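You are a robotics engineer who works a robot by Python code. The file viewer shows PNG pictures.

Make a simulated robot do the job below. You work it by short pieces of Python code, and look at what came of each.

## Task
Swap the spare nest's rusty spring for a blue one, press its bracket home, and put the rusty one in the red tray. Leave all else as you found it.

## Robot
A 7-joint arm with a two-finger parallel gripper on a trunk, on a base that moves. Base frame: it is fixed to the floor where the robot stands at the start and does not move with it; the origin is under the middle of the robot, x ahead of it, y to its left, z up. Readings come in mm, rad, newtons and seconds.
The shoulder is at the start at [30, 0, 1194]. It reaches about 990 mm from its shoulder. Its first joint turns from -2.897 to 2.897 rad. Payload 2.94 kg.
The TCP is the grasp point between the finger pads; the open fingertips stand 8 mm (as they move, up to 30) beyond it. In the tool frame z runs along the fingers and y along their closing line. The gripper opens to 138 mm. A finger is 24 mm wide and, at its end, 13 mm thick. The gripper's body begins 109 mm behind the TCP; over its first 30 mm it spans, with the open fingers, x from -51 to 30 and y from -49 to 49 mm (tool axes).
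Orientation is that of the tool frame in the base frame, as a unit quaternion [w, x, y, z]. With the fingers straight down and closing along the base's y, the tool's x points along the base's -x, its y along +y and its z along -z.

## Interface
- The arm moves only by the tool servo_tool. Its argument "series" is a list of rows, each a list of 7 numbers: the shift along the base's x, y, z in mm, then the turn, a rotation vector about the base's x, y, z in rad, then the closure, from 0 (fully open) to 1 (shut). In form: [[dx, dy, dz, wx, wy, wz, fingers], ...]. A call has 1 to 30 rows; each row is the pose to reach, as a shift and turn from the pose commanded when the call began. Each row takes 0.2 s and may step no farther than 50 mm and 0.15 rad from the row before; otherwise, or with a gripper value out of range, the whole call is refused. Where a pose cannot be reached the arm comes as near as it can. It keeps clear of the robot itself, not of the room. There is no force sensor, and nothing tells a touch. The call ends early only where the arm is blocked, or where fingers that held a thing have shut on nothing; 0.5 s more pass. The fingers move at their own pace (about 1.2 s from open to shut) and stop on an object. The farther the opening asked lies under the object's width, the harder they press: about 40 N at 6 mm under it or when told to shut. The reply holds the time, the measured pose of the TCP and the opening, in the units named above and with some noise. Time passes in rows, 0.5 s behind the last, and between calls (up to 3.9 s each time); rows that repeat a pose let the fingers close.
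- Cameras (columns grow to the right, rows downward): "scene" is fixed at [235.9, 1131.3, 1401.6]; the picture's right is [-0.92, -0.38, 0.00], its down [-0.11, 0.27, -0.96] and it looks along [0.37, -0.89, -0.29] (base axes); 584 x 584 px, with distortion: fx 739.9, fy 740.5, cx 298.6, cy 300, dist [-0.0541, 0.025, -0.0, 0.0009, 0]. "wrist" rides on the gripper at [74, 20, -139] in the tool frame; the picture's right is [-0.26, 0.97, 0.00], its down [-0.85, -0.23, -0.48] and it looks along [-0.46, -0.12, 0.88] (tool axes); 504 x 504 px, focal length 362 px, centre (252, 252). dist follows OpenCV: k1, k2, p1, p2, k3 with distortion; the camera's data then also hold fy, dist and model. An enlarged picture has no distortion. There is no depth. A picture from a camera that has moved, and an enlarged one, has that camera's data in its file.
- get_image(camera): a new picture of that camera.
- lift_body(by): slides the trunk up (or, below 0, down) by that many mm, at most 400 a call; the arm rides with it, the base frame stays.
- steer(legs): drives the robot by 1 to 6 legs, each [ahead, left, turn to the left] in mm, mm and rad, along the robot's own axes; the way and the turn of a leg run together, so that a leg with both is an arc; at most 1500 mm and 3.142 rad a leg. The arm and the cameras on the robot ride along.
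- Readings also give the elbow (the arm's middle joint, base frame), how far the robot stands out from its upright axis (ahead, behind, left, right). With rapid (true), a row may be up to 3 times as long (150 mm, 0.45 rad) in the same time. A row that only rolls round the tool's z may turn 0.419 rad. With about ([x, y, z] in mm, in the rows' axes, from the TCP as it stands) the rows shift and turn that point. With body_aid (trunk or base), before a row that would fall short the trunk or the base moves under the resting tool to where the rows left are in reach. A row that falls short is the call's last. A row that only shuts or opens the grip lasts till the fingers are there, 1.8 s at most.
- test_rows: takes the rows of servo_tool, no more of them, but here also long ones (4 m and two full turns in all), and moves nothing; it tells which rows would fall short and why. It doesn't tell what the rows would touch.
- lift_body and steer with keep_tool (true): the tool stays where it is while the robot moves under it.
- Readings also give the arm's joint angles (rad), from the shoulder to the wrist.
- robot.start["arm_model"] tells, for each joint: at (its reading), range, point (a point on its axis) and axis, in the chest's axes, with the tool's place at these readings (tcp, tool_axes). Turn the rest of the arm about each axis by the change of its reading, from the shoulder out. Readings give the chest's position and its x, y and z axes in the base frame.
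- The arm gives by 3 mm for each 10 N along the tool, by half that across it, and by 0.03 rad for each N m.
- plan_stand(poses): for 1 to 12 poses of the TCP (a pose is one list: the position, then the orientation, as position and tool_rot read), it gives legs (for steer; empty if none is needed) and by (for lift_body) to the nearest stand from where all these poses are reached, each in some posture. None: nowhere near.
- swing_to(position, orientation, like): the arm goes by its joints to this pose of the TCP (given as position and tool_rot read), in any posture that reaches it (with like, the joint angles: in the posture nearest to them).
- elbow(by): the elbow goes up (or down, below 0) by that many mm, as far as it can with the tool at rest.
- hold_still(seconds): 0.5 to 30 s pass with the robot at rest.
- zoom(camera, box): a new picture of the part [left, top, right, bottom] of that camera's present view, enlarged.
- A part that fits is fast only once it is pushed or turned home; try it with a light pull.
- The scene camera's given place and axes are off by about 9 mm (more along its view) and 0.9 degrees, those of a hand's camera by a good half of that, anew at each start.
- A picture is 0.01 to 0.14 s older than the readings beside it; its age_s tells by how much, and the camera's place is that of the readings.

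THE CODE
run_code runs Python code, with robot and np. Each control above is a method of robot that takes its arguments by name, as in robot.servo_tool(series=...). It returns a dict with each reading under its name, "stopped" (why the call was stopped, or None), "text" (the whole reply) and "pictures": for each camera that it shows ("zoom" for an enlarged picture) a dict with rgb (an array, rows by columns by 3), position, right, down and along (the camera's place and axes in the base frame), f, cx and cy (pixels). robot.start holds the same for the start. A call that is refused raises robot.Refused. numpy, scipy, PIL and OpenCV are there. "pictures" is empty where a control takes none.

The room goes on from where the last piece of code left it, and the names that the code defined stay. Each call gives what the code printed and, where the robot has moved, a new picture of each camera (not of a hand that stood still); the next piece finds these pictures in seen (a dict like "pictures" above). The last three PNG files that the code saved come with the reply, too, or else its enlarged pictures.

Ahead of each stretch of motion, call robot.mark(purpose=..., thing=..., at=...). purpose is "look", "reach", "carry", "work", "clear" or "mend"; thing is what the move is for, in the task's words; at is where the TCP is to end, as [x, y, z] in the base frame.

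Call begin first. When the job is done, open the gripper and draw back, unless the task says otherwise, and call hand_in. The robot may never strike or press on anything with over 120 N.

Request:
begin()

```text
The code runs in /workdir/runs/start0.
t: 0.0
position: [253.0, -246.5, 1143.1]
tool_rot: [0.0, 0.0, 1.0, 0.0]
finger_gap: 138.2
joint angles: [0.096, -0.087, -0.705, 2.145, -0.065, 1.065, -0.768]
elbow: [23.1, -20.5, 1555.5]
trunk travel left (down, up): [-415.0, 39.0]
robot x, y, heading: [3.9, 1.0, 0.001]
stands out: [304.0, 283.0, 283.0, 340.0]
chest position: [-0.2, -1.0, 1194.7]
chest axes: [[1.0, 0.0, 0.0], [0.0, 1.0, 0.0], [0.0, 0.0, 1.0]]
at 0 s; pictures: scene, wrist
```

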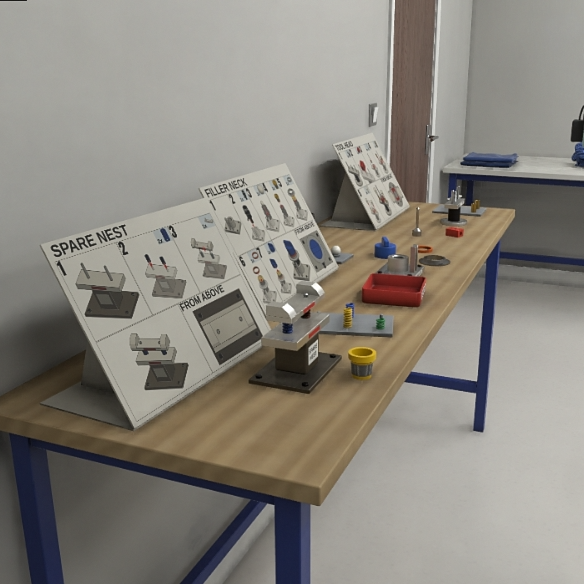

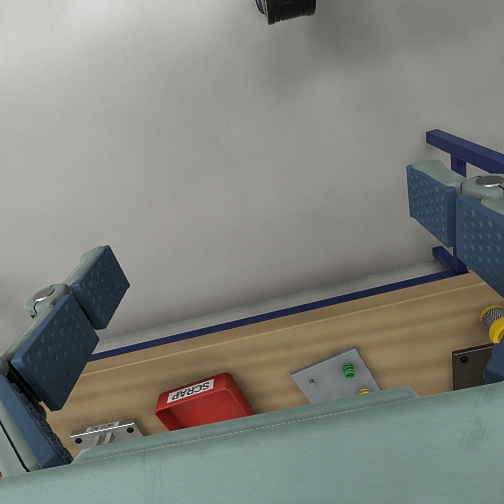

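```python
from PIL import Image
import os
print(robot.start.keys()); print(robot.start['arm_model'])
def sv(p,name): Image.fromarray(np.asarray(p['rgb']).astype('uint8')).save(name)
Z={}
for n,b in dict(board=[35,190,275,430],nest=[240,270,360,390],parts=[310,255,430,375]).items():
    r=robot.zoom(camera='scene',box=b); Z[n]=r['pictures']['zoom']; sv(Z[n],n+'.png'); print({k:v for k,v in Z[n].items() if k!='rgb'},Z[n]['rgb'].shape)
print({k:v for k,v in robot.start['pictures']['wrist'].items() if k!='rgb'})
print({k:v for k,v in robot.start['pictures']['scene'].items() if k!='rgb'})
```

```text
dict_keys(['stopped', 'text', 't', 'position', 'tool_rot', 'finger_gap', 'joint angles', 'elbow', 'trunk travel left (down, up)', 'robot x, y, heading', 'stands out', 'chest position', 'chest axes', 'pictures', 'arm_model'])
{'at': [0.09599, -0.08639, -0.70564, 2.14449, -0.06405, 1.06395, -0.76864], 'range': [[-2.86234, 2.86234], [-1.46608, 2.05949], [-2.56563, 2.56563], [0.03491, 2.56563], [-2.86234, 2.86234], [-2.00713, 2.00713], [-3.00197, 3.00197]], 'point': [[30.0, 0.0, -140.0], [30.0, 0.0, 0.0], [20.7, 0.9, 107.6], [22.7, -21.6, 360.9], [103.5, -102.7, 336.4], [253.1, -247.4, 220.8], [253.1, -247.4, 150.8]], 'axis': [[0.0, 0.0, -1.0], [0.0959, 0.9954, 0.0], [-0.086, 0.0083, 0.9963], [0.7161, 0.6958, 0.056], [0.6285, -0.6077, -0.4855], [0.6952, 0.7189, 0.0], [0.0, 0.0, -1.0]], 'slides': [False, False, False, False, False, False, False], 'tcp': [253.1, -247.4, -51.2], 'tool_axes': [[-1.0, 0.0, 0.0], [0.0, 1.0, 0.0], [0.0, 0.0, -1.0]]}
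{'position': array([ 235.9, 1131.3, 1401.6]), 'right': array([-0.9239, -0.3827,  0.    ]), 'down': array([-0.1098,  0.2651, -0.9579]), 'along': array([ 0.3666, -0.885 , -0.2869]), 'f': 1782.2, 'cx': 640.7, 'cy': 267.7, 'age_s': 0.033} (584, 584, 3)
{'position': array([ 235.9, 1131.3, 1401.6]), 'right': array([-0.9239, -0.3827,  0.    ]), 'down': array([-0.1098,  0.2651, -0.9579]), 'along': array([ 0.3666, -0.885 , -0.2869]), 'f': 3596.7, 'cx': 285.2, 'cy': 146.0, 'age_s': 0.033} (584, 584, 3)
{'position': array([ 235.9, 1131.3, 1401.6]), 'right': array([-0.9239, -0.3827,  0.    ]), 'down': array([-0.1098,  0.2651, -0.9579]), 'along': array([ 0.3666, -0.885 , -0.2869]), 'f': 3594.2, 'cx': -55.4, 'cy': 219.0, 'age_s': 0.033} (584, 584, 3)
{'position': array([ 180. , -227.2, 1284.1]), 'right': array([0.2631, 0.9648, 0.001 ]), 'down': array([ 0.8481, -0.2317,  0.4765]), 'along': array([ 0.46  , -0.1245, -0.8792]), 'f': 362.1, 'cx': 252.0, 'cy': 252.0, 'age_s': 0.032}
{'position': array([ 235.9, 1131.3, 1401.6]), 'right': array([-0.9239, -0.3827,  0.    ]), 'down': array([-0.1098,  0.2651, -0.9579]), 'along': array([ 0.3666, -0.885 , -0.2869]), 'f': 739.9, 'cx': 298.6, 'cy': 300.0, 'fy': 740.5, 'dist': array([-0.0541,  0.025 , -0.    ,  0.0009,  0.    ]), 'model': 'radial', 'age_s': 0.033}
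at 0 s; pictures: board.png, nest.png, parts.png
```

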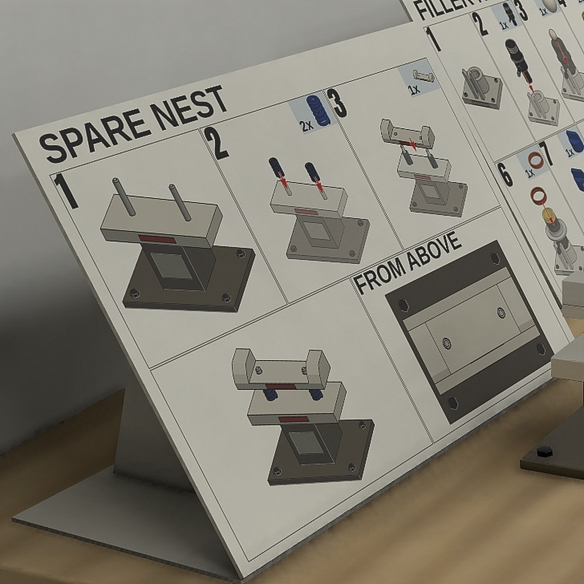

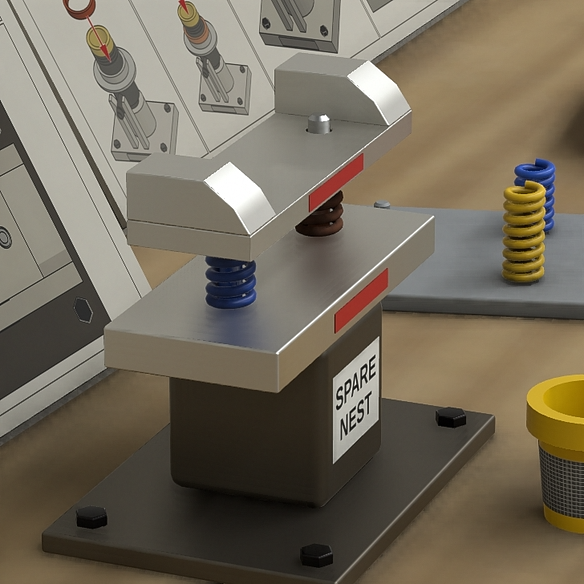

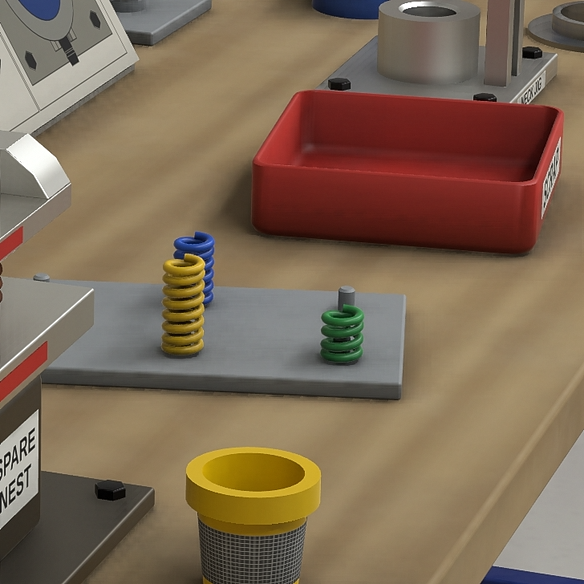

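```python
for n,(c,b) in dict(b1=('scene',[135,205,235,305]),b2=('scene',[115,310,205,400]),b3=('scene',[180,280,270,370])).items():
    r=robot.zoom(camera=c,box=b); Z[n]=r['pictures']['zoom']; sv(Z[n],n+'.png')
```

```text
at 0 s; pictures: b1.png, b2.png, b3.png
```

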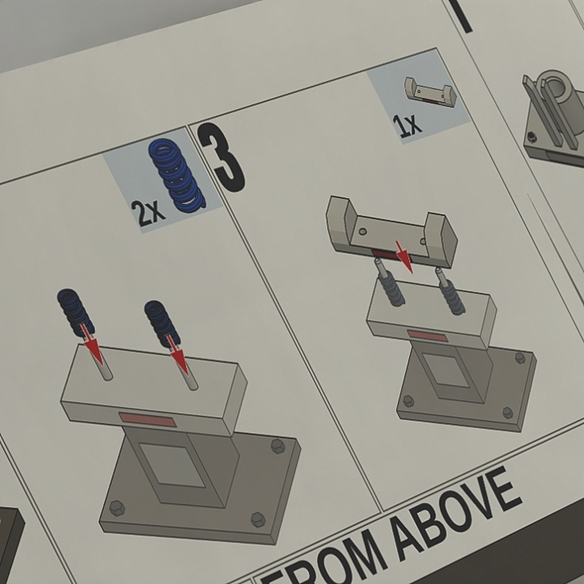

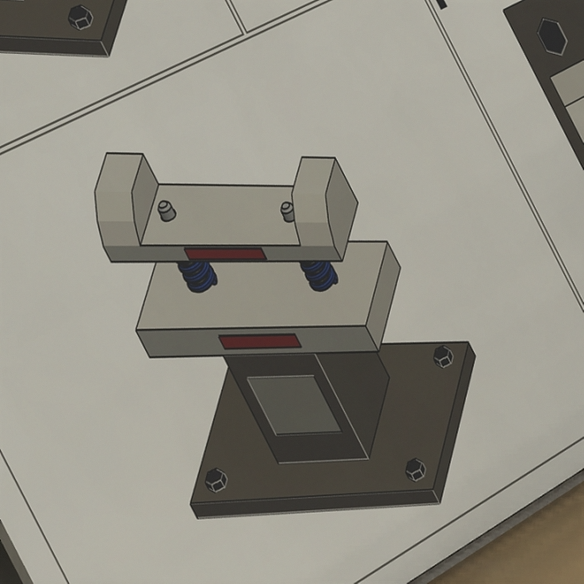

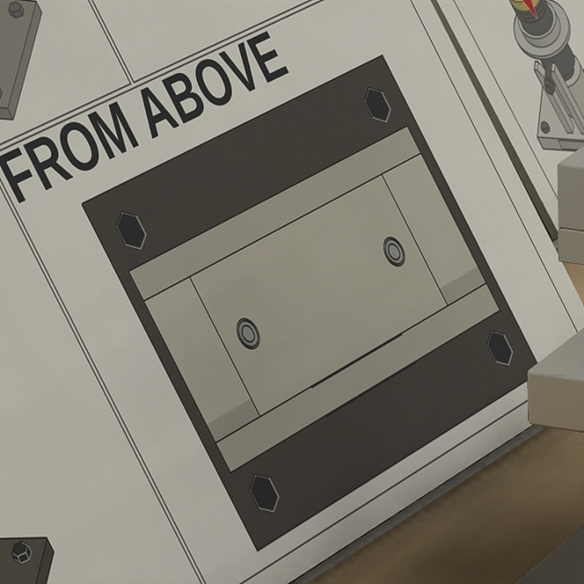

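```python
for n,(c,b) in dict(w1=('wrist',[280,320,390,430]),w2=('wrist',[404,295,504,395]),w3=('wrist',[145,345,265,465])).items():
    r=robot.zoom(camera=c,box=b); Z[n]=r['pictures']['zoom']; sv(Z[n],n+'.png')
```

```text
at 0 s; pictures: w1.png, w2.png, w3.png
```

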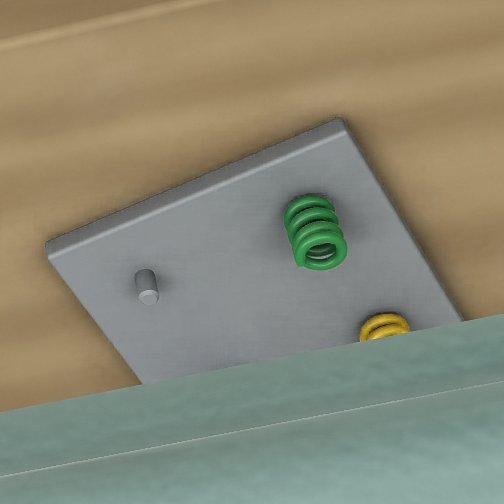

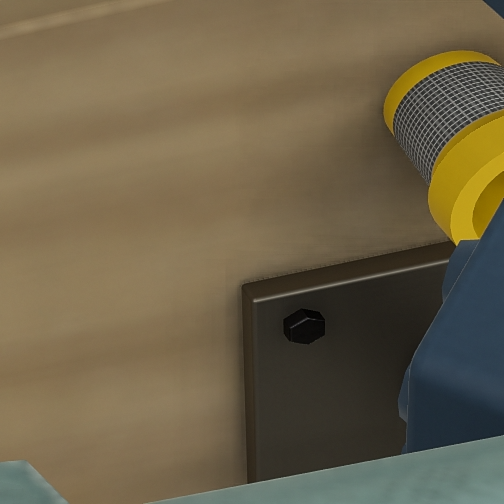

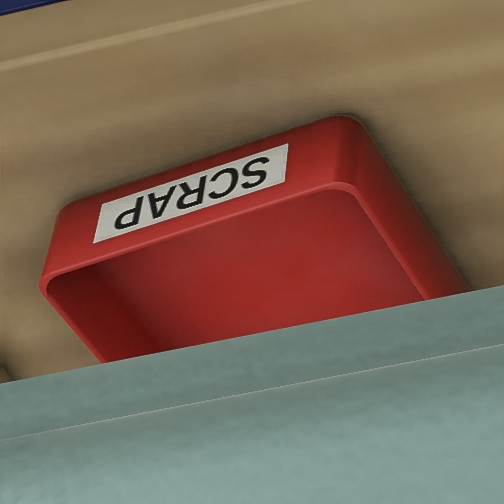

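```python
np.set_printoptions(precision=2,suppress=True,linewidth=150)
def ray(p,u,v):
    d=np.array(p['along'])+np.array(p['right'])*(u-p['cx'])/p['f']+np.array(p['down'])*(v-p['cy'])/p.get('fy',p['f'])
    return np.array(p['position'],float),d/np.linalg.norm(d)
def tri(*obs):
    A=np.zeros((3,3));b=np.zeros(3);R=[ray(*o) for o in obs]
    for o,d in R:
        M=np.eye(3)-np.outer(d,d);A+=M;b+=M@o
    x=np.linalg.solve(A,b)
    return x,[round(float(np.linalg.norm(np.cross(x-o,d))),2) for o,d in R]
def atz(p,u,v,z):
    o,d=ray(p,u,v);return o+d*(z-o[2])/d[2]
def proj(p,X):
    X=np.asarray(X,float)-p['position'];z=X@p['along']
    return np.stack([p['cx']+p['f']*(X@p['right'])/z,p['cy']+p['f']*(X@p['down'])/z],-1)
for n,a,b in [('peg',('w1',149,297),('parts',347,290)),('green',('w1',322,250),('parts',343,312)),('pc+',('w1',346,131),('parts',402,382)),('pc-',('w1',50,256),('parts',405,294)),('nc',('w2',254,301),('nest',495,416)),('bolt',('w2',306,331),('nest',451,413)),('tray',('w3',352,186),('parts',538,184)),('tray2',('w3',42,281),('parts',563,106))]:
    print(n,*tri((Z[a[0]],*a[1:]),(Z[b[0]],*b[1:])))
```

```text
peg [ 616.86 -253.54  929.23] [17.1, 17.1]
green [ 602.13 -198.81  937.57] [17.75, 17.75]
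pc+ [ 572.97 -183.4   918.67] [16.06, 16.06]
pc- [ 598.82 -280.71  921.94] [17.03, 17.03]
nc [629.55 -47.82 912.06] [16.75, 16.75]
bolt [642.16 -34.98 915.41] [17.19, 17.19]
tray [ 564.08 -362.35  953.82] [15.23, 15.23]
tray2 [ 578.62 -474.6   958.02] [17.31, 17.31]
at 0 s; pictures: none, as the robot has not moved
```

```python
from scipy.spatial.transform import Rotation as Rot
import cv2
W0=robot.start['pictures']['wrist']; S0=robot.start['pictures']['scene']
for z in (880,900,920):
    print(z,'edge',atz(W0,95,361,z),atz(W0,470,272,z))
    print(' nest foot',atz(Z['w2'],254,301,z+8),atz(Z['w2'],448,260,z+8),atz(Z['w2'],258,480,z+8))
z=912
for n,u,v in [('foot f-',495,416),('foot b+',42,535),('bolt',451,413),('bolt',316,551),('bolt',91,513)]:
    print(n,atz(Z['nest'],u,v,z+10))
for n,u,v in [('table c',320,489),('table far',515,209),('board f+',134,428),('board f-',270,338),('cup',362,376),('tray',362,302),('tray',420,306)]:
    print(n,atz(S0,u,v,z))
def qd(yaw,tilt=0):
    R=Rot.from_euler('z',yaw)*Rot.from_quat([0,1,0,0])*Rot.from_euler('y',tilt)
    q=R.as_quat();return [q[3],q[0],q[1],q[2]]
for yaw in (np.radians(75),np.radians(-105)):
    P=[[700,20,1060],[700,20,1160],[700,-240,945],[640,-420,960],[600,-80,935]]
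    print(robot.plan_stand(poses=[p+qd(yaw) for p in P])['text'])
```

```text
880 edge [ 510.01 -563.44  880.  ] [495.42 -16.89 880.  ]
 nest foot [631.63 -41.2  888.  ] [629.97  12.8  888.  ] [709.56 -40.44 888.  ]
900 edge [ 493.68 -546.8   900.  ] [479.81 -27.3  900.  ]
 nest foot [608.83 -50.59 908.  ] [607.25   0.68 908.  ] [682.82 -49.87 908.  ]
920 edge [ 477.35 -530.16  920.  ] [464.2  -37.71 920.  ]
 nest foot [586.02 -59.98 928.  ] [584.53 -11.44 928.  ] [656.08 -59.3  928.  ]
foot f- [642.86 -54.87 922.  ]
foot b+ [748.29 111.37 922.  ]
bolt [659.03 -51.54 922.  ]
bolt [656.65  88.39 922.  ]
bolt [741.23  87.31 922.  ]
table c [523.23 368.04 912.  ]
table far [  553.88 -1847.99   912.  ]
board f+ [834.43 315.4  912.  ]
board f- [ 813.82 -116.68  912.  ]
cup [586.9   -0.62 912.  ]
tray [ 721.53 -419.72  912.  ]
tray [ 591.68 -439.95  912.  ]
legs: [[150.0, -75.0, 0.0]]
by: 0.0
legs: [[150.0, -75.0, 0.0]]
by: 0.0
at 0 s; pictures: scene, wrist
```

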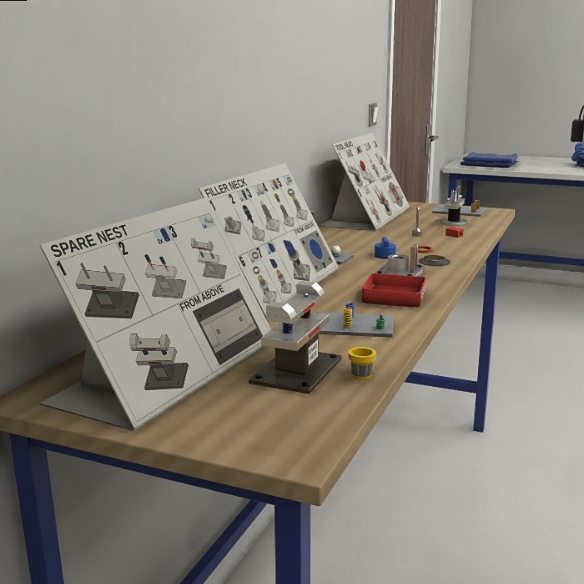

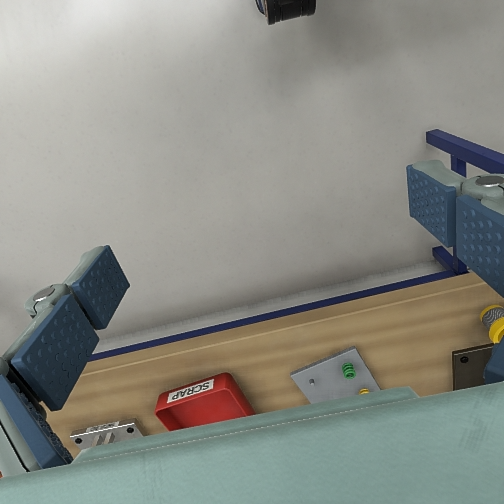

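```python
robot.mark(purpose='reach',thing="spare nest's bracket",at=[403,-346,1143])
r=robot.steer(legs=[[150,-100,0]])
print(r['text'])
V=[r['pictures']]
```

```text
t: 1.8
position: [405.5, -343.9, 1142.2]
tool_rot: [0.0, -0.001, 1.0, 0.0]
finger_gap: 138.2
joint angles: [0.096, -0.087, -0.705, 2.145, -0.065, 1.065, -0.768]
elbow: [173.7, -118.8, 1552.4]
trunk travel left (down, up): [-415.0, 39.0]
robot x, y, heading: [150.3, -98.7, 0.007]
stands out: [304.0, 283.0, 283.0, 341.0]
chest position: [152.4, -97.9, 1195.1]
chest axes: [[1.0, 0.0026, -0.0002], [-0.0026, 1.0, 0.0002], [0.0002, -0.0002, 1.0]]
at 2 s; pictures: scene, wrist
```

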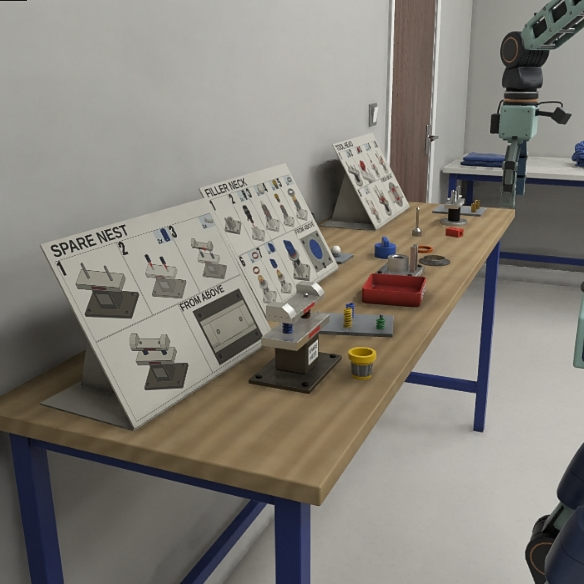

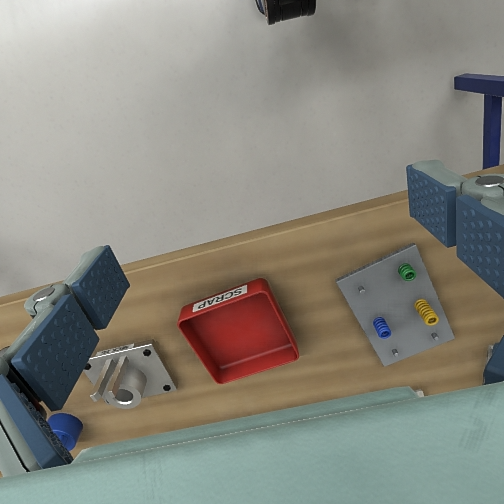

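```python
def zm(n,c,b):
    r=robot.zoom(camera=c,box=[int(x) for x in b]); Z[n]=r['pictures']['zoom']; Z[n]['tcp']=r.get('position');Z[n]['q']=r.get('tool_rot'); sv(Z[n],n+'.png'); return r
r=zm('a1','wrist',[328,236,464,372]); print(r['text'])
zm('a2','wrist',[172,262,308,398]); zm('a3','scene',[470,90,584,214])
print(tri((Z['w1'],149,297),(V[0]['wrist'],363,291)))
```

```text
3.71 times; it has an f, cx and cy of its own
Traceback (most recent call last):
  File "code7", line 5, in <module>
    print(tri((Z['w1'],149,297),(V[0]['wrist'],363,291)))
                                 ~~~~^^^^^^^^^
KeyError: 'wrist'
at 2 s; pictures: a1.png, a2.png, a3.png
```

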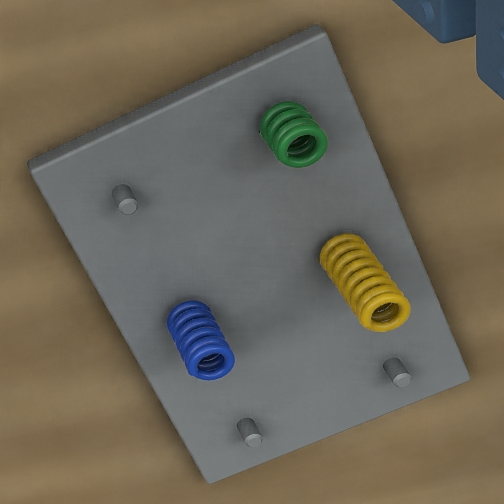

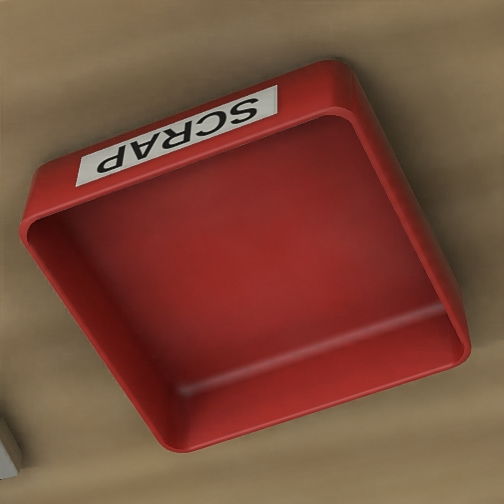

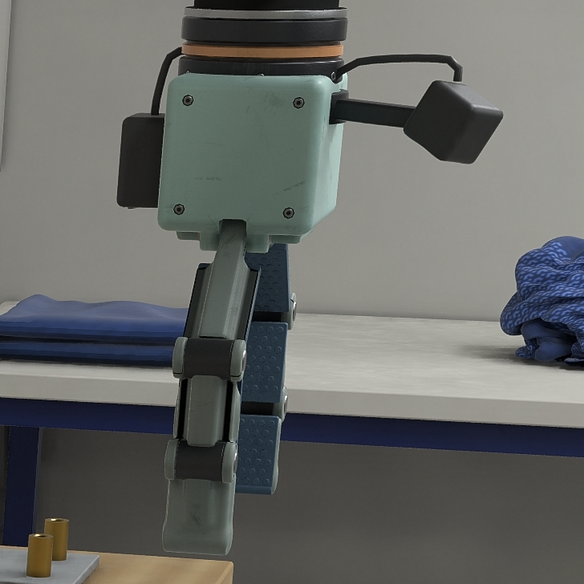

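```python
V=[dict(seen)]
for n,a,b in [('peg',('w1',149,297),('a1',128,206)),('green',('w1',322,250),('a1',302,146)),('pc+',('w1',346,131),('a1',324,34)),('pc-',('w1',50,256),('a1',32,172)),('tray',('w3',352,186),('a2',350,110)),('tray2',('w3',42,281),('a2',21,228))]:
    print(n,*tri((Z[a[0]],*a[1:]),(Z[b[0]],*b[1:])))
for n in ['w1','w2','w3','a1','a2']: print({k:v for k,v in Z[n].items() if k!='rgb'})
print(proj(Z['a3'],[[405.5,-343.9+75,1134.2],[405.5,-343.9-75,1134.2]]))
print(r.keys())
```

```text
peg [ 627.5  -254.47  896.58] [1.03, 1.03]
green [ 612.95 -196.69  903.59] [0.99, 0.99]
pc+ [ 584.15 -180.38  884.09] [1.04, 1.04]
pc- [ 612.5  -283.61  885.44] [0.97, 0.97]
tray [ 581.35 -371.93  916.88] [0.84, 0.84]
tray2 [ 600.56 -495.19  915.54] [0.73, 0.73]
{'position': array([ 180. , -227.2, 1284.1]), 'right': array([0.26, 0.96, 0.  ]), 'down': array([ 0.85, -0.23,  0.48]), 'along': array([ 0.46, -0.12, -0.88]), 'f': 1658.9, 'cx': -128.3, 'cy': -311.6, 'age_s': 0.032}
{'position': array([ 180. , -227.2, 1284.1]), 'right': array([0.26, 0.96, 0.  ]), 'down': array([ 0.85, -0.23,  0.48]), 'along': array([ 0.46, -0.12, -0.88]), 'f': 1824.8, 'cx': -766.1, 'cy': -216.7, 'age_s': 0.032}
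{'position': array([ 180. , -227.2, 1284.1]), 'right': array([0.26, 0.96, 0.  ]), 'down': array([ 0.85, -0.23,  0.48]), 'along': array([ 0.46, -0.12, -0.88]), 'f': 1520.6, 'cx': 449.4, 'cy': -390.6, 'age_s': 0.032}
{'position': array([ 331.4, -323.8, 1284. ]), 'right': array([ 0.26,  0.97, -0.  ]), 'down': array([ 0.85, -0.23,  0.48]), 'along': array([ 0.46, -0.12, -0.88]), 'f': 1341.7, 'cx': -281.6, 'cy': 59.3, 'age_s': 0.036, 'tcp': None, 'q': None}
{'position': array([ 331.4, -323.8, 1284. ]), 'right': array([ 0.26,  0.97, -0.  ]), 'down': array([ 0.85, -0.23,  0.48]), 'along': array([ 0.46, -0.12, -0.88]), 'f': 1341.7, 'cx': 296.5, 'cy': -37.1, 'age_s': 0.036, 'tcp': None, 'q': None}
[[168.98 650.8 ]
 [216.41 589.72]]
dict_keys(['stopped', 'text', '3.71 times; it has an f, cx and cy of its own', 'pictures'])
at 2 s; pictures: none, as the robot has not moved
```

```python
def Rq(q): return Rot.from_quat([q[1],q[2],q[3],q[0]])
def Rd(yaw): return Rot.from_euler('z',yaw)*Rot.from_quat([0,1,0,0])
cmd=dict(p=np.array([405.5,-343.9,1142.6]),R=Rd(0.0026),g=138.)
LOG=[]
def clos(g): return float(np.clip(1-g/138.,0,1))
def rows_for(P,Rs,G):
    return [list(map(float,np.r_[np.asarray(p)-cmd['p'],(R*cmd['R'].inv()).as_rotvec(),clos(g)])) for p,R,g in zip(P,Rs,G)]
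def path(wps,R=None,g=None,step=40.,n=None,rad=25.,gspan=(0,1),rspan=(0,1)):
    R=cmd['R'] if R is None else R; g=cmd['g'] if g is None else g
    pts=[cmd['p']]+[np.array(w,float) for w in wps]; D=[pts[0]]
    for i in range(1,len(pts)-1):
        a,b,c=pts[i-1:i+2]; rr=rad[i-1] if hasattr(rad,'__len__') else rad
        la,lc=np.linalg.norm(a-b),np.linalg.norm(c-b)
        p0=b+(a-b)/la*min(rr,la*(0.5 if i>1 else 1)); p1=b+(c-b)/lc*min(rr,lc*(0.5 if i<len(pts)-2 else 1))
        for t in np.linspace(0,1,12): D.append((1-t)**2*p0+2*t*(1-t)*b+t*t*p1)
    D.append(pts[-1]); D=np.array(D); s=np.r_[0,np.cumsum(np.linalg.norm(np.diff(D,axis=0),axis=1)+1e-9)]
    w=(R*cmd['R'].inv()).as_rotvec()
    if n is None: n=int(max(2,np.ceil(1.5*s[-1]/step),np.ceil(1.5*np.linalg.norm(w)/0.145/(rspan[1]-rspan[0]))))
    t=np.arange(1,n+1)/n; u=t*t*(3-2*t)
    P=np.stack([np.interp(u*s[-1],s,D[:,k]) for k in range(3)],1)
    sp=lambda x,a:np.clip((x-a[0])/(a[1]-a[0]),0,1)
    return list(P),[Rot.from_rotvec(w*sp(x,rspan))*cmd['R'] for x in u],[cmd['g']+(g-cmd['g'])*sp(x,gspan) for x in u]
def run(P,Rs,G,**kw):
    r=robot.servo_tool(series=rows_for(P,Rs,G),**kw)
    cmd.update(p=np.array(P[-1],float),R=Rs[-1],g=G[-1]); LOG.append((dict(cmd),r))
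    print('stopped:',r['stopped'],'| t',r['t'],'pos',r['position'],'cmd',cmd['p'],'rot err(mrad)',(Rq(r['tool_rot'])*cmd['R'].inv()).as_rotvec()*1000,'gap',r['finger_gap'],'\n joints',r['joint angles'],'chest',r['chest position'])
    if r['stopped']: print(r['text'])
    return r
def go(wps,**kw): return run(*path(wps,**kw))
pl=path([[640,-140,1150]],R=Rd(np.pi/2),g=80)
print(len(pl[0]),robot.test_rows(series=rows_for(pl[0]+[[690,40,1100],[690,40,1020],[670,-250,920]],pl[1]+[pl[1][-1]]*3,pl[2]+[80]*3))['text'])
```

```text
17 every row is in reach
at 2 s; pictures: scene, wrist
```

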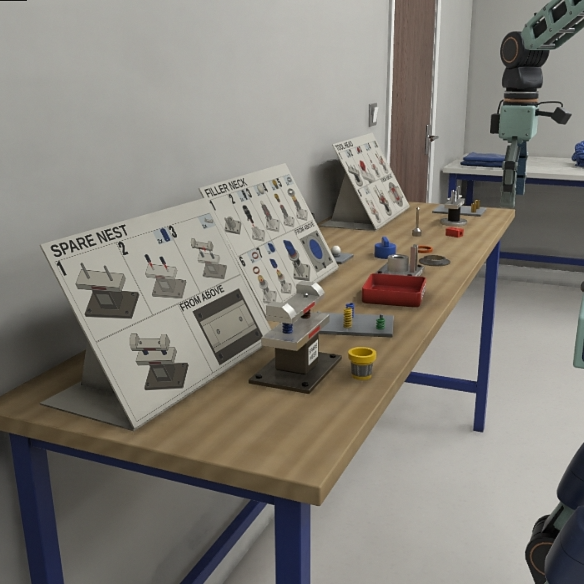

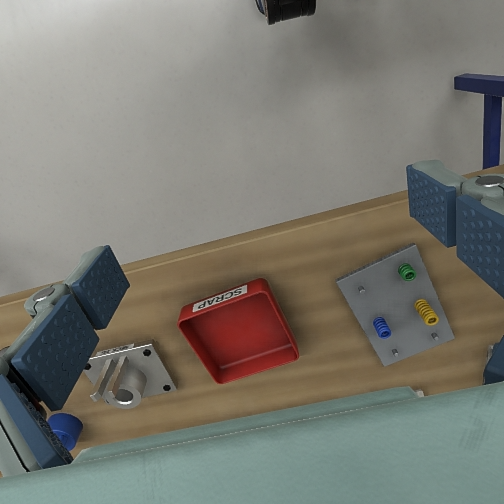

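```python
robot.mark(purpose='reach',thing="spare nest's bracket",at=[640,-120,1145])
r=go([[640,-120,1145]],R=Rd(np.pi/2),g=110)
print(r['pictures'].keys())
```

```text
stopped: None | t 5.5 pos [640.4, -119.3, 1145.4] cmd [ 640. -120. 1145.] rot err(mrad) [-2.83 -2.83 -0.  ] gap 112.1 
 joints [-0.201, 0.271, -0.298, 1.744, 0.086, 1.138, -1.691] chest [152.6, -98.1, 1195.1]
dict_keys([])
at 6 s; pictures: scene, wrist
```

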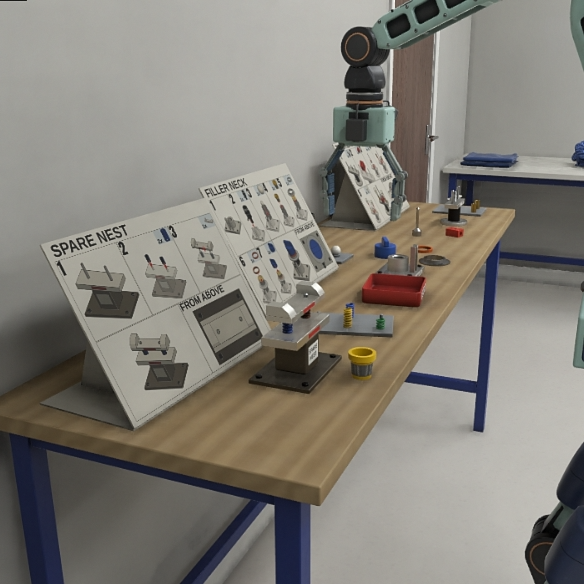

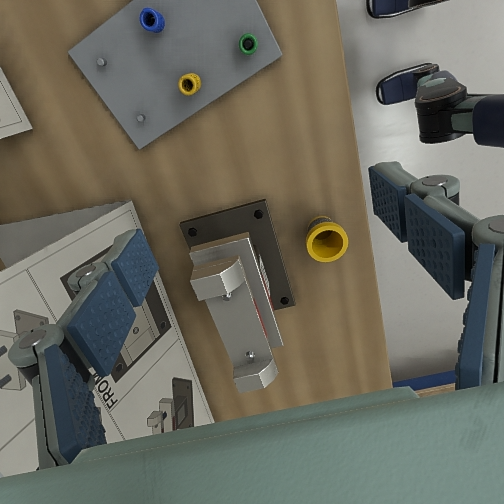

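```python
V.append(dict(seen))
zm('c1','wrist',[140,192,344,396]); zm('c2','wrist',[62,0,288,226]); zm('c3','scene',[300,100,430,230])
```

```text
at 6 s; pictures: c1.png, c2.png, c3.png
```

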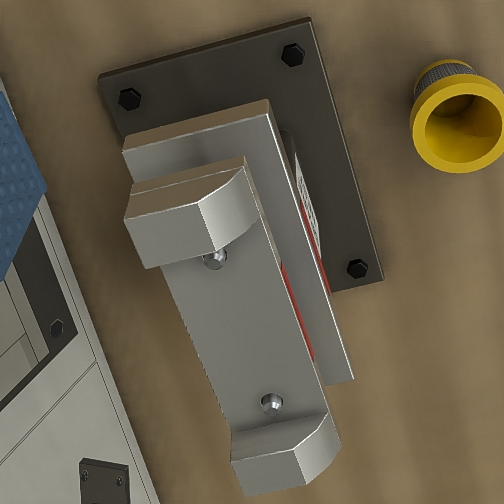

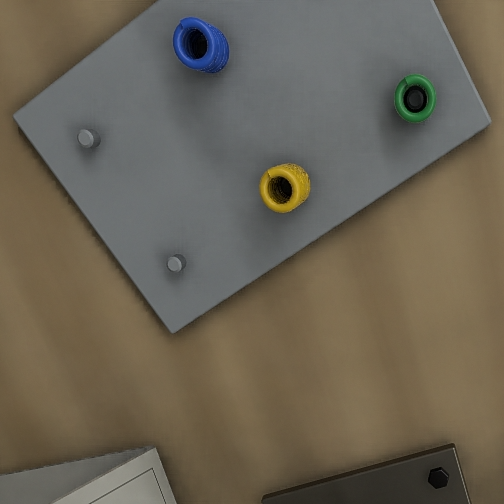

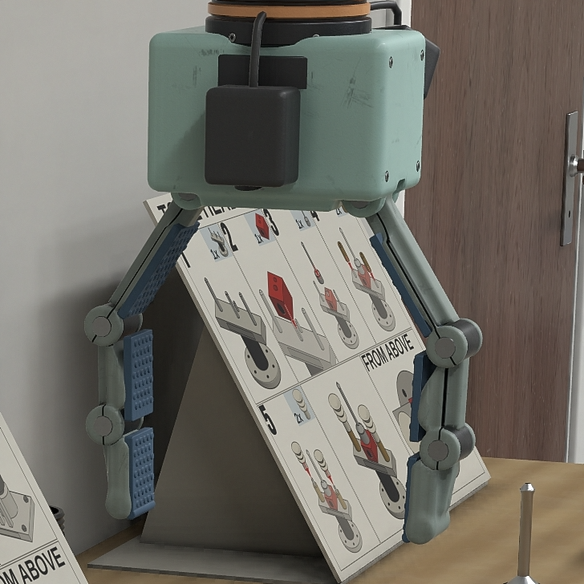

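```python
zm('c4','wrist',[180,228,270,318]); zm('c5','wrist',[210,310,300,400]); zm('c6','scene',[250,268,347,365])
```

```text
at 6 s; pictures: c4.png, c5.png, c6.png
```

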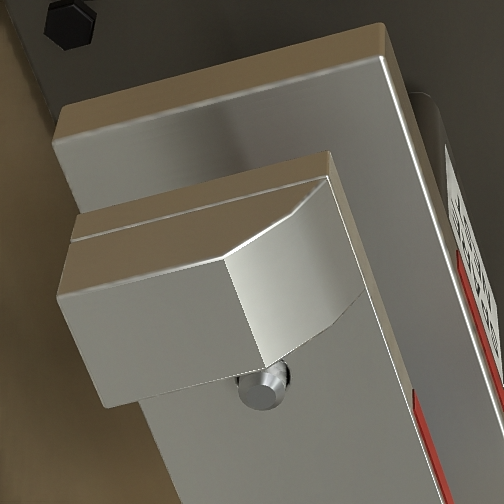

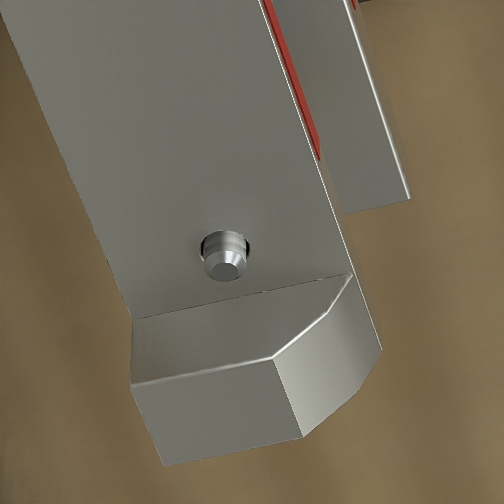

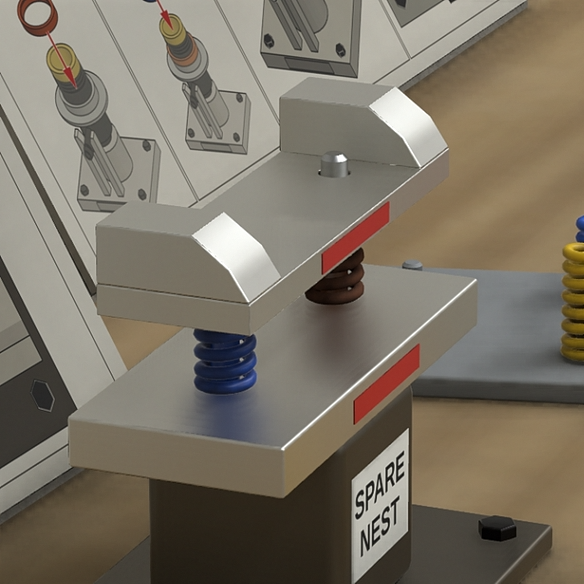

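```python
from scipy.optimize import least_squares
OBS={
'peg_fm':[('w1',149,297),('a1',128,206),('parts',347,290)],
'green':[('w1',322,250),('a1',302,146),('c2',415,98),('parts',343,313)],
'pl_fp':[('w1',346,131),('a1',324,34),('c2',490,123),('parts',402,382)],
'pl_fm':[('w1',50,256),('a1',32,172),('parts',405,294)],
'pl_bm':[('a1',209,483),('c2',14,117)],'pl_bp':[('a1',469,378),('c2',173,333)],
'peg_bm':[('a1',253,439),('c2',86,138),('parts',41,277),('c6',412,264)],
'peg_bp':[('a1',402,379),('c2',174,264)],
'blue':[('a1',210,359),('c2',196,42),('parts',194,241)],
'yellow':[('a1',385,310),('c2',282,189),('parts',184,263)],
'foot_fm':[('w2',254,301),('c1',311,21),('nest',495,416),('c6',552,525)],
'bolt_fm':[('w2',306,331),('c1',292,56),('c6',497,524),('nest',451,413)],
'bolt_fp':[('c1',357,271),('nest',316,551)],
'lp_fm':[('c4',383,56),('c6',477,279)],'lp_fm_bot':[('c4',384,23),('c6',477,322)],
'lp_fp':[('c5',410,199),('c6',283,450)],
'pin_m':[('c4',262,392),('c6',334,154)],
'm_ob':[('c4',58,297),('c6',311,78)],'m_ib':[('c4',106,407),('c6',280,97)],
'm_of':[('c4',224,258),('c6',397,87)],'m_if':[('c4',267,367),('c6',369,107)],
'p_ib':[('c5',131,386),('c6',139,201)],'p_ob':[('c5',165,465),('c6',96,227)],
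'p_if':[('c5',273,358),('c6',228,212)],'p_of':[('c5',303,436),('c6',192,239)],
'br_fm':[('c4',328,177),('c6',449,147)],'br_fm_bot':[('c4',330,152),('c6',449,176)],
}
def corr(p,c):
    M=np.stack([p['right'],p['down'],p['along']],1); U,_,Vt=np.linalg.svd(M); M=U@Vt
    M2=M@Rot.from_rotvec(c[3:]).as_matrix(); q=dict(p); q.update(position=p['position']+M@c[:3],right=M2[:,0],down=M2[:,1],along=M2[:,2]); return q
def isS(p): return p['position'][1]>1000
def key(p): return tuple(np.round(p['position'],2))
CAL=dict(S=np.zeros(6),W=np.zeros(6),P={})
def cam(n,cal=None):
    cal=cal or CAL; p=Z[n] if isinstance(n,str) else n
    return corr(p,cal['S']) if isS(p) else corr(p,cal['W']+cal['P'].get(key(p),0))
def BA(extra=None,show=True):
    names=list(OBS); pics=sorted({o[0] for v in OBS.values() for o in v}); keys=sorted({key(Z[n]) for n in pics if not isS(Z[n])})
    X0=np.array([tri(*[(cam(o[0]),o[1],o[2]) for o in OBS[n]])[0] for n in names])
    sS=np.r_[9,9,14,[0.016]*3];sW=np.r_[4,4,6,[0.008]*3];sP=np.r_[[0.4]*3,[0.0015]*3]
    def un(x): return dict(S=x[:6]*sS,W=x[6:12]*sW,P={k:x[12+6*i:18+6*i]*sP for i,k in enumerate(keys)}),dict(zip(names,x[12+6*len(keys):].reshape(-1,3)))
    def f(x):
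        cal,X=un(x); C={n:cam(n,cal) for n in pics}; res=[x[:12+6*len(keys)]]
        for n in names:
            for o in OBS[n]: res.append((proj(C[o[0]],X[n])-o[1:3])/1.3)
        if extra: res.append(extra(cal,X))
        return np.concatenate(res)
    s=least_squares(f,np.r_[CAL['S']/sS,CAL['W']/sW,np.zeros(6*len(keys)),X0.ravel()],loss='soft_l1',f_scale=2)
    cal,X=un(s.x); CAL.update(cal); sd=np.sqrt(np.diag(np.linalg.inv(s.jac.T@s.jac)))
    print('cost',s.cost,'S',cal['S'][:3],np.degrees(cal['S'][3:]),'W',cal['W'][:3],np.degrees(cal['W'][3:]),'sdW',(sd[6:12]*sW)[:3])
    if show:
        for i,n in enumerate(names): print(n,X[n],sd[12+6*len(keys)+3*i:][:3],[round(float(np.linalg.norm(proj(cam(o[0]),X[n])-o[1:3])),1) for o in OBS[n]])
    return X
def ex1(cal,X):
    z=np.array([X[n][2] for n in ['m_ob','m_ib','m_of','m_if','p_ob','p_ib','p_of','p_if']]); z2=np.array([X[n][2] for n in ['pl_fp','pl_fm','pl_bp','pl_bm']])
    return np.r_[(z-z.mean())/0.6,(z2-z2.mean())/0.3,(X['lp_fm'][2]-X['lp_fp'][2])/0.2,(X['bolt_fm'][2]-X['bolt_fp'][2])/0.2,(X['peg_fm'][2]-X['peg_bm'][2])/0.2,(X['peg_bp'][2]-X['peg_bm'][2])/0.2]
X=BA(ex1)
print('pin_p',atz(cam('c5'),227,271,X['pin_m'][2]))
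print(proj(cam('a3'),[[405.5,-343.9+75,1134.2],[405.5,-343.9-75,1134.2]]))
print(proj(cam('c3'),[[640.4+56,-119.3+12,1145.4],[640.4-56,-119.3+12,1145.4]]))
```

```text
cost 21.309894049890325 S [ 1.3   4.25 12.34] [-1.49 -0.31  0.21] W [-2.34  4.97  2.48] [0.05 0.38 0.76] sdW [1.99 2.8  4.64]
peg_fm [ 636.03 -256.49  895.08] [2.1  1.73 5.86] [1.2, 0.4, 1.6]
green [ 620.28 -198.82  905.05] [1.84 1.46 5.75] [1.1, 0.2, 0.8, 1.0]
pl_fp [ 591.16 -181.89  885.79] [1.64 1.34 5.8 ] [0.3, 1.0, 1.5, 2.1]
pl_fm [ 618.74 -285.57  885.76] [2.08 1.81 5.83] [0.4, 1.0, 0.9]
pl_bm [ 789.86 -240.09  885.77] [3.   2.21 5.83] [0.4, 0.3]
pl_bp [ 761.81 -136.26  885.75] [2.64 1.93 5.83] [0.4, 0.5]
peg_bm [ 760.38 -223.27  895.07] [2.74 2.03 5.87] [0.1, 0.3, 0.4, 0.2]
peg_bp [ 745.2  -165.75  895.07] [2.59 1.87 5.87] [0.3, 0.3]
blue [ 697.49 -239.95  913.32] [2.4  1.85 5.81] [1.4, 0.7, 1.4]
yellow [ 682.05 -182.18  923.79] [2.18 1.63 5.73] [1.1, 0.4, 1.6]
foot_fm [644.77 -41.34 886.02] [1.78 1.4  5.77] [0.4, 0.6, 1.1, 0.6]
bolt_fm [657.4  -28.28 889.81] [1.84 1.46 5.76] [0.3, 0.3, 0.8, 0.4]
bolt_fp [657.   102.75 889.87] [1.93 2.08 5.75] [0.6, 0.8]
lp_fm [667.22 -36.13 962.54] [1.88 1.57 5.53] [0.3, 0.4]
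lp_fm_bot [667.05 -36.23 949.1 ] [1.88 1.56 5.58] [0.4, 0.7]
lp_fp [666.86 111.27 962.54] [1.95 2.11 5.53] [0.4, 0.4]
pin_m [ 698.19   -2.29 1007.19] [2.06 1.81 5.44] [1.0, 1.9]
m_ob [ 720.13  -36.1  1018.44] [2.2  1.82 5.43] [0.6, 1.2]
m_ib [ 720.19  -14.07 1018.54] [2.19 1.87 5.43] [0.4, 0.7]
m_of [ 692.82  -35.85 1018.67] [2.03 1.71 5.42] [0.4, 0.8]
m_if [ 692.72  -14.38 1018.61] [2.02 1.77 5.41] [0.1, 0.2]
p_ib [ 719.06   88.91 1018.91] [2.22 2.26 5.42] [1.8, 3.5]
p_ob [ 719.8   111.87 1018.25] [2.24 2.35 5.42] [0.8, 1.0]
p_if [ 692.11   89.34 1019.01] [2.06 2.16 5.4 ] [0.8, 1.1]
p_of [ 692.41  111.47 1018.34] [2.09 2.26 5.41] [0.2, 0.2]
br_fm [ 676.35  -36.28 1002.04] [1.93 1.63 5.45] [0.2, 0.3]
br_fm_bot [676.28 -36.04 993.26] [1.93 1.62 5.47] [0.0, 0.0]
pin_p [ 697.6    77.65 1007.19]
[[195.67 542.49]
 [243.56 481.43]]
[[128.98 465.52]
 [399.55 485.13]]
at 6 s; pictures: none, as the robot has not moved
```

```python
zm('f1','wrist',[95,215,179,299]); zm('f2','wrist',[350,150,434,234]); zm('f3','scene',[312,140,409,237])
```

```text
at 6 s; pictures: f1.png, f2.png, f3.png
```

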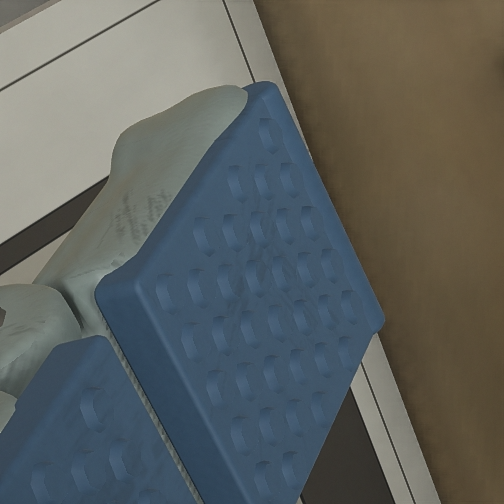

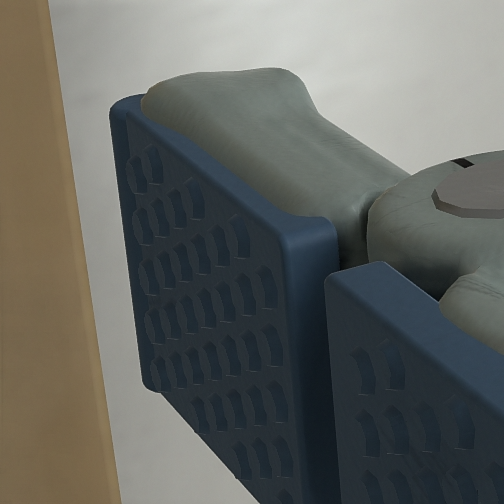

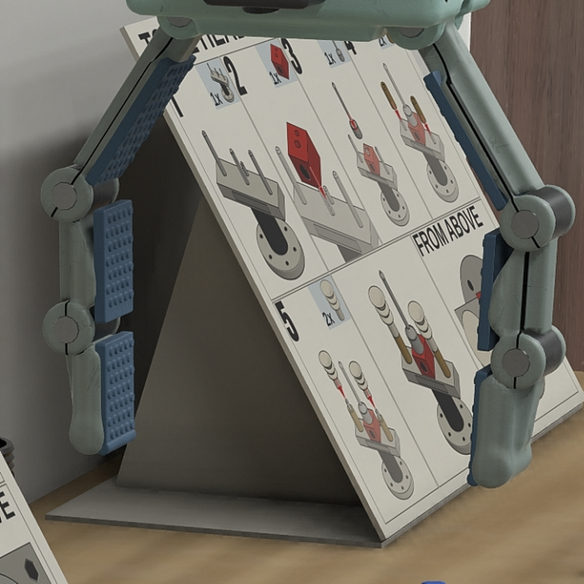

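```python
np.set_printoptions(precision=4)
for n,t,R in [('w1',[253.0,-246.5,1143.1],Rd(0)),('a1',[405.5,-343.9,1142.2],Rd(0.0026)),('c1',[640.4,-119.3,1145.4],Rd(np.pi/2))]:
    p=Z[n]; print(R.inv().apply(p['position']-t),[R.inv().apply(p[k]) for k in('right','down','along')])
np.set_printoptions(precision=2)
print([Z[n]['position'] for n in ['c1','c2','c4','f1','f2']],V[1]['wrist']['position'])
r=robot.get_image(camera='wrist'); print(r['text'], r['pictures']['wrist']['position'])
```

```text
[  73.    19.3 -141. ] [array([-0.2631,  0.9648, -0.001 ]), array([-0.8481, -0.2317, -0.4765]), array([-0.46  , -0.1245,  0.8792])]
[  74.0475   20.2926 -141.8   ] [array([-0.2622,  0.965 ,  0.0001]), array([-0.8491, -0.2306, -0.4751]), array([-0.4585, -0.1247,  0.8799])]
[  74.1   21.3 -141.5] [array([-0.2642,  0.9644,  0.0042]), array([-0.849 , -0.2305, -0.4754]), array([-0.4575, -0.1292,  0.8798])]
[array([ 619.1, -193.4, 1286.9]), array([ 619.1, -193.4, 1286.9]), array([ 619.1, -193.4, 1286.9]), array([ 619.1, -193.4, 1286.9]), array([ 619.1, -193.4, 1286.9])] [ 619.1 -193.4 1286.9]
taken [ 619.1 -193.4 1286.9]
at 6 s; pictures: none, as the robot has not moved
```

```python
cT=np.array([73.8,20.1,-141.4]); MT=np.stack([[-0.2628,0.9648,0.0],[-0.8487,-0.2311,-0.4757],[-0.459,-0.125,0.8796]],1); U,_,Vt=np.linalg.svd(MT); MT=U@Vt
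def toolpose(n,cal=None):
    cal=cal or CAL; p=Z[n] if isinstance(n,str) else n; p=corr(p,cal['P'].get(key(p),np.zeros(6)))
    R=np.stack([p['right'],p['down'],p['along']],1)@MT.T
    return p['position']-R@cT,R
Z['W0']=W0
# tool-frame observations: (pic, pose-pic, gapkey, gap, sx, sy, root?, u, v, sigma)
TO=[('f1','f1',112.1,1,-1,0,275,80,4),('f3','f1',112.1,1,-1,0,136,438,2),('f1','f1',112.1,-1,-1,0,387,325,4),('f3','f1',112.1,-1,-1,0,108,453,2),
('f1','f1',112.1,1,-1,1,133,283,6),('f3','f1',112.1,1,-1,1,134,331,2),('f3','f1',112.1,-1,-1,1,106,342,2),
('f2','f1',112.1,1,1,0,108,103,4),('f2','f1',112.1,-1,1,0,143,388,4),('f3','f1',112.1,-1,1,0,467,485,2),('f2','f1',112.1,1,1,1,282,230,6),('f3','f1',112.1,-1,1,1,476,372,2),
('W0','W0',138.2,1,-1,0,108,245,1.3),('W0','W0',138.2,-1,-1,0,130,286,1.3),('W0','W0',138.2,1,1,0,406,166,1.3),('W0','W0',138.2,-1,1,0,408,213,1.3),('a3','a1',138.2,1,-1,0,276,494,2)]
def BA(extra=None,show=True):
    names=list(OBS); pics=sorted({o[0] for v in OBS.values() for o in v}|{t[0] for t in TO}|{t[1] for t in TO}); keys=sorted({key(Z[n]) for n in pics if not isS(Z[n])})
    gk=sorted({(t[2],t[5]) for t in TO}); nk=12+6*len(keys); ng=1+2*len(gk)
    X0=np.array([tri(*[(cam(o[0]),o[1],o[2]) for o in OBS[n]])[0] for n in names])
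    sS=np.r_[9,9,14,[0.016]*3];sW=np.r_[4,4,6,[0.008]*3];sP=np.r_[[0.4]*3,[0.0015]*3]
    def un(x): return dict(S=x[:6]*sS,W=x[6:12]*sW,P={k:x[12+6*i:18+6*i]*sP for i,k in enumerate(keys)}),dict(zip(names,x[nk+ng:].reshape(-1,3))),x[nk],dict(zip(gk,x[nk+1:nk+ng].reshape(-1,2)))
    def f(x):
        cal,X,w,G=un(x); C={n:cam(n,cal) for n in pics}; res=[x[:nk]]; T={n:toolpose(n,cal) for n in {t[1] for t in TO}}
        for n in names:
            for o in OBS[n]: res.append((proj(C[o[0]],X[n])-o[1:3])/(o[3] if len(o)>3 else 1.3))
        for (g,ro),v in G.items(): res.append([(v[0]-g/2)/1.0])
        res.append([(G[(138.2,0)][1]-8)/1.0])
        if extra: res.append(extra(cal,X))
        for pic,pp,g,sx,sy,ro,u,v,sg in TO:
            t,R=T[pp]; res.append((proj(C[pic],t+R@np.array([sx*w,sy*G[g,ro][0],G[g,ro][1]]))-[u,v])/sg)
        return np.concatenate(res)
    s=least_squares(f,np.r_[CAL['S']/sS,CAL['W']/sW,np.zeros(6*len(keys)),11,np.ravel([[g/2,15-33*ro] for g,ro in gk]),X0.ravel()],loss='soft_l1',f_scale=2)
    cal,X,w,G=un(s.x); CAL.update(cal); sd=np.sqrt(np.diag(np.linalg.inv(s.jac.T@s.jac)))
    print('cost',s.cost,'S',cal['S'][:3],np.degrees(cal['S'][3:]),'W',cal['W'][:3],np.degrees(cal['W'][3:]),'sdW',(sd[6:12]*sW)[:3]); print('w',w,G); print('pad res',s.fun[-2*len(TO):].round(1))
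    if show:
        for i,n in enumerate(names): print(n,X[n],sd[nk+ng+3*i:][:3],[round(float(np.linalg.norm(proj(cam(o[0]),X[n])-o[1:3])),1) for o in OBS[n]])
    return X
X=BA(ex1); print('pin_p',atz(cam('c5'),227,271,X['pin_m'][2]))
```

```text
cost 29.07657774411421 S [ 2.05 -0.75 10.19] [-1.6  -0.38 -0.  ] W [-3.94  6.42 -0.24] [0.04 0.5  0.72] sdW [0.43 0.66 1.23]
w 12.0986762987701 {(112.1, 0): array([55.83, 18.23]), (112.1, 1): array([ 57.05, -14.61]), (138.2, 0): array([69.18,  8.15])}
pad res [-0.4  0.  -0.1 -0.4  0.1 -0.4 -0.1 -0.3  0.1  0.2 -0.1 -0.5 -0.3  0.8 -0.5 -0.5 -0.1 -0.5  0.2 -0.5 -0.3  1.1  0.1  0.2  0.6 -0.5  0.4 -0.3 -0.1
 -1.   1.4  1.8 -1.  -0.1]
peg_fm [ 636.95 -256.91  897.43] [0.82 0.78 1.5 ] [1.4, 0.5, 1.0]
green [ 621.07 -199.11  907.56] [0.74 0.71 1.44] [1.1, 0.6, 1.0, 1.6]
pl_fp [ 591.77 -182.21  888.39] [0.73 0.7  1.45] [0.4, 0.6, 1.9, 1.9]
pl_fm [ 619.52 -286.07  888.31] [0.86 0.8  1.47] [0.5, 0.7, 0.4]
pl_bm [ 790.93 -240.14  888.35] [1.26 1.03 1.5 ] [0.7, 0.6]
pl_bp [ 762.76 -136.15  888.35] [1.16 0.97 1.5 ] [0.3, 0.4]
peg_bm [ 761.5 -223.3  897.4] [1.04 0.94 1.5 ] [0.4, 0.3, 0.7, 0.3]
peg_bp [ 746.32 -165.68  897.42] [1.04 0.91 1.51] [0.5, 0.5]
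blue [ 698.59 -240.18  915.69] [0.89 0.84 1.51] [1.4, 0.6, 1.5]
yellow [ 683.01 -182.31  926.29] [0.83 0.78 1.47] [1.2, 0.4, 1.6]
foot_fm [645.26 -41.32 888.74] [0.8  0.83 1.48] [0.5, 0.3, 1.2, 0.5]
bolt_fm [657.9  -28.21 892.51] [0.82 0.85 1.48] [0.2, 0.5, 0.9, 0.6]
bolt_fp [657.25 102.85 892.57] [0.99 1.3  1.49] [0.6, 0.7]
lp_fm [667.98 -36.15 965.28] [0.72 0.76 1.38] [0.3, 0.4]
lp_fm_bot [667.79 -36.24 951.79] [0.74 0.78 1.4 ] [0.4, 0.7]
lp_fp [667.35 111.41 965.29] [0.88 1.18 1.39] [0.2, 0.3]
pin_m [ 699.03   -2.2  1009.86] [0.76 0.84 1.35] [1.0, 2.0]
m_ob [ 721.09  -36.   1021.04] [0.75 0.76 1.34] [0.5, 1.1]
m_ib [ 721.11  -13.94 1021.15] [0.77 0.81 1.34] [0.5, 0.9]
m_of [ 693.74  -35.81 1021.34] [0.7  0.74 1.33] [0.3, 0.6]
m_if [ 693.6   -14.32 1021.29] [0.71 0.79 1.33] [0.2, 0.4]
p_ib [ 719.8    89.17 1021.57] [0.89 1.15 1.37] [1.8, 3.5]
p_ob [ 720.49  112.17 1020.92] [0.9  1.2  1.37] [0.8, 1.0]
p_if [ 692.8    89.53 1021.75] [0.83 1.12 1.36] [0.8, 1.1]
p_of [ 693.06  111.68 1021.08] [0.86 1.19 1.36] [0.2, 0.2]
br_fm [ 677.21  -36.28 1004.75] [0.69 0.74 1.34] [0.3, 0.5]
br_fm_bot [677.12 -36.05 995.97] [0.7  0.74 1.35] [0.1, 0.1]
pin_p [ 698.31   77.88 1009.86]
at 6 s; pictures: none, as the robot has not moved
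```

```python
robot.mark(purpose='reach',thing="spare nest's bracket",at=[698.8,37.8,1026])
r=go([[698.8,37.8,1105],[698.8,37.8,1055]],R=Rd(np.pi/2+0.005),g=68,rad=45)
```

```text
stopped: None | t 7.6 pos [698.1, 37.7, 1057.3] cmd [ 698.8   37.8 1055. ] rot err(mrad) [-0.   -0.    0.66] gap 69.6 
 joints [-0.403, 0.562, -0.209, 1.569, 0.129, 1.025, -1.415] chest [152.7, -98.0, 1195.2]
at 8 s; pictures: scene, wrist
```

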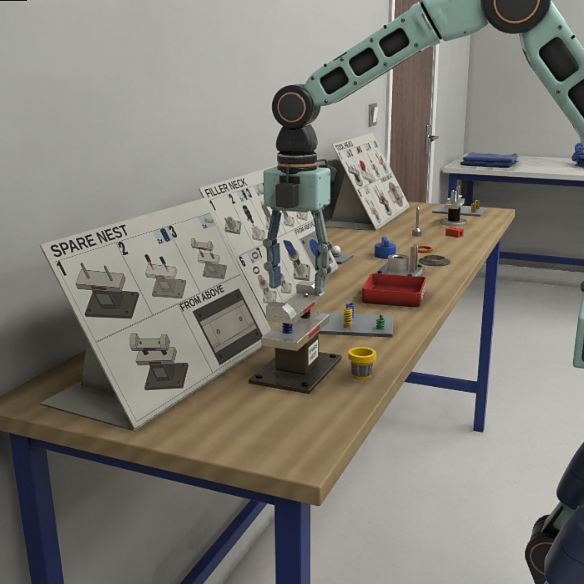

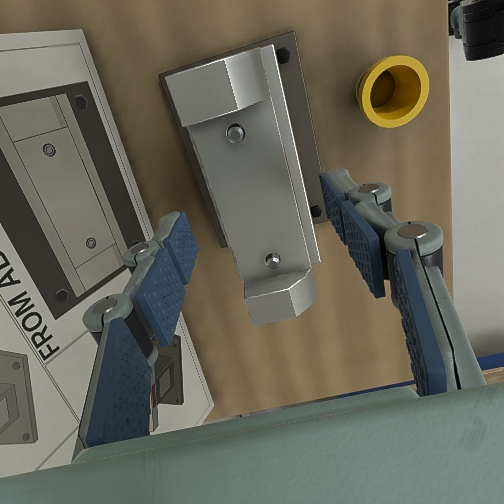

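```python
V.append(dict(seen))
zm('d1','wrist',[155,22,301,168]); zm('d2','wrist',[222,226,326,330]); zm('d3','scene',[248,250,345,347])
```

```text
at 8 s; pictures: d1.png, d2.png, d3.png
```

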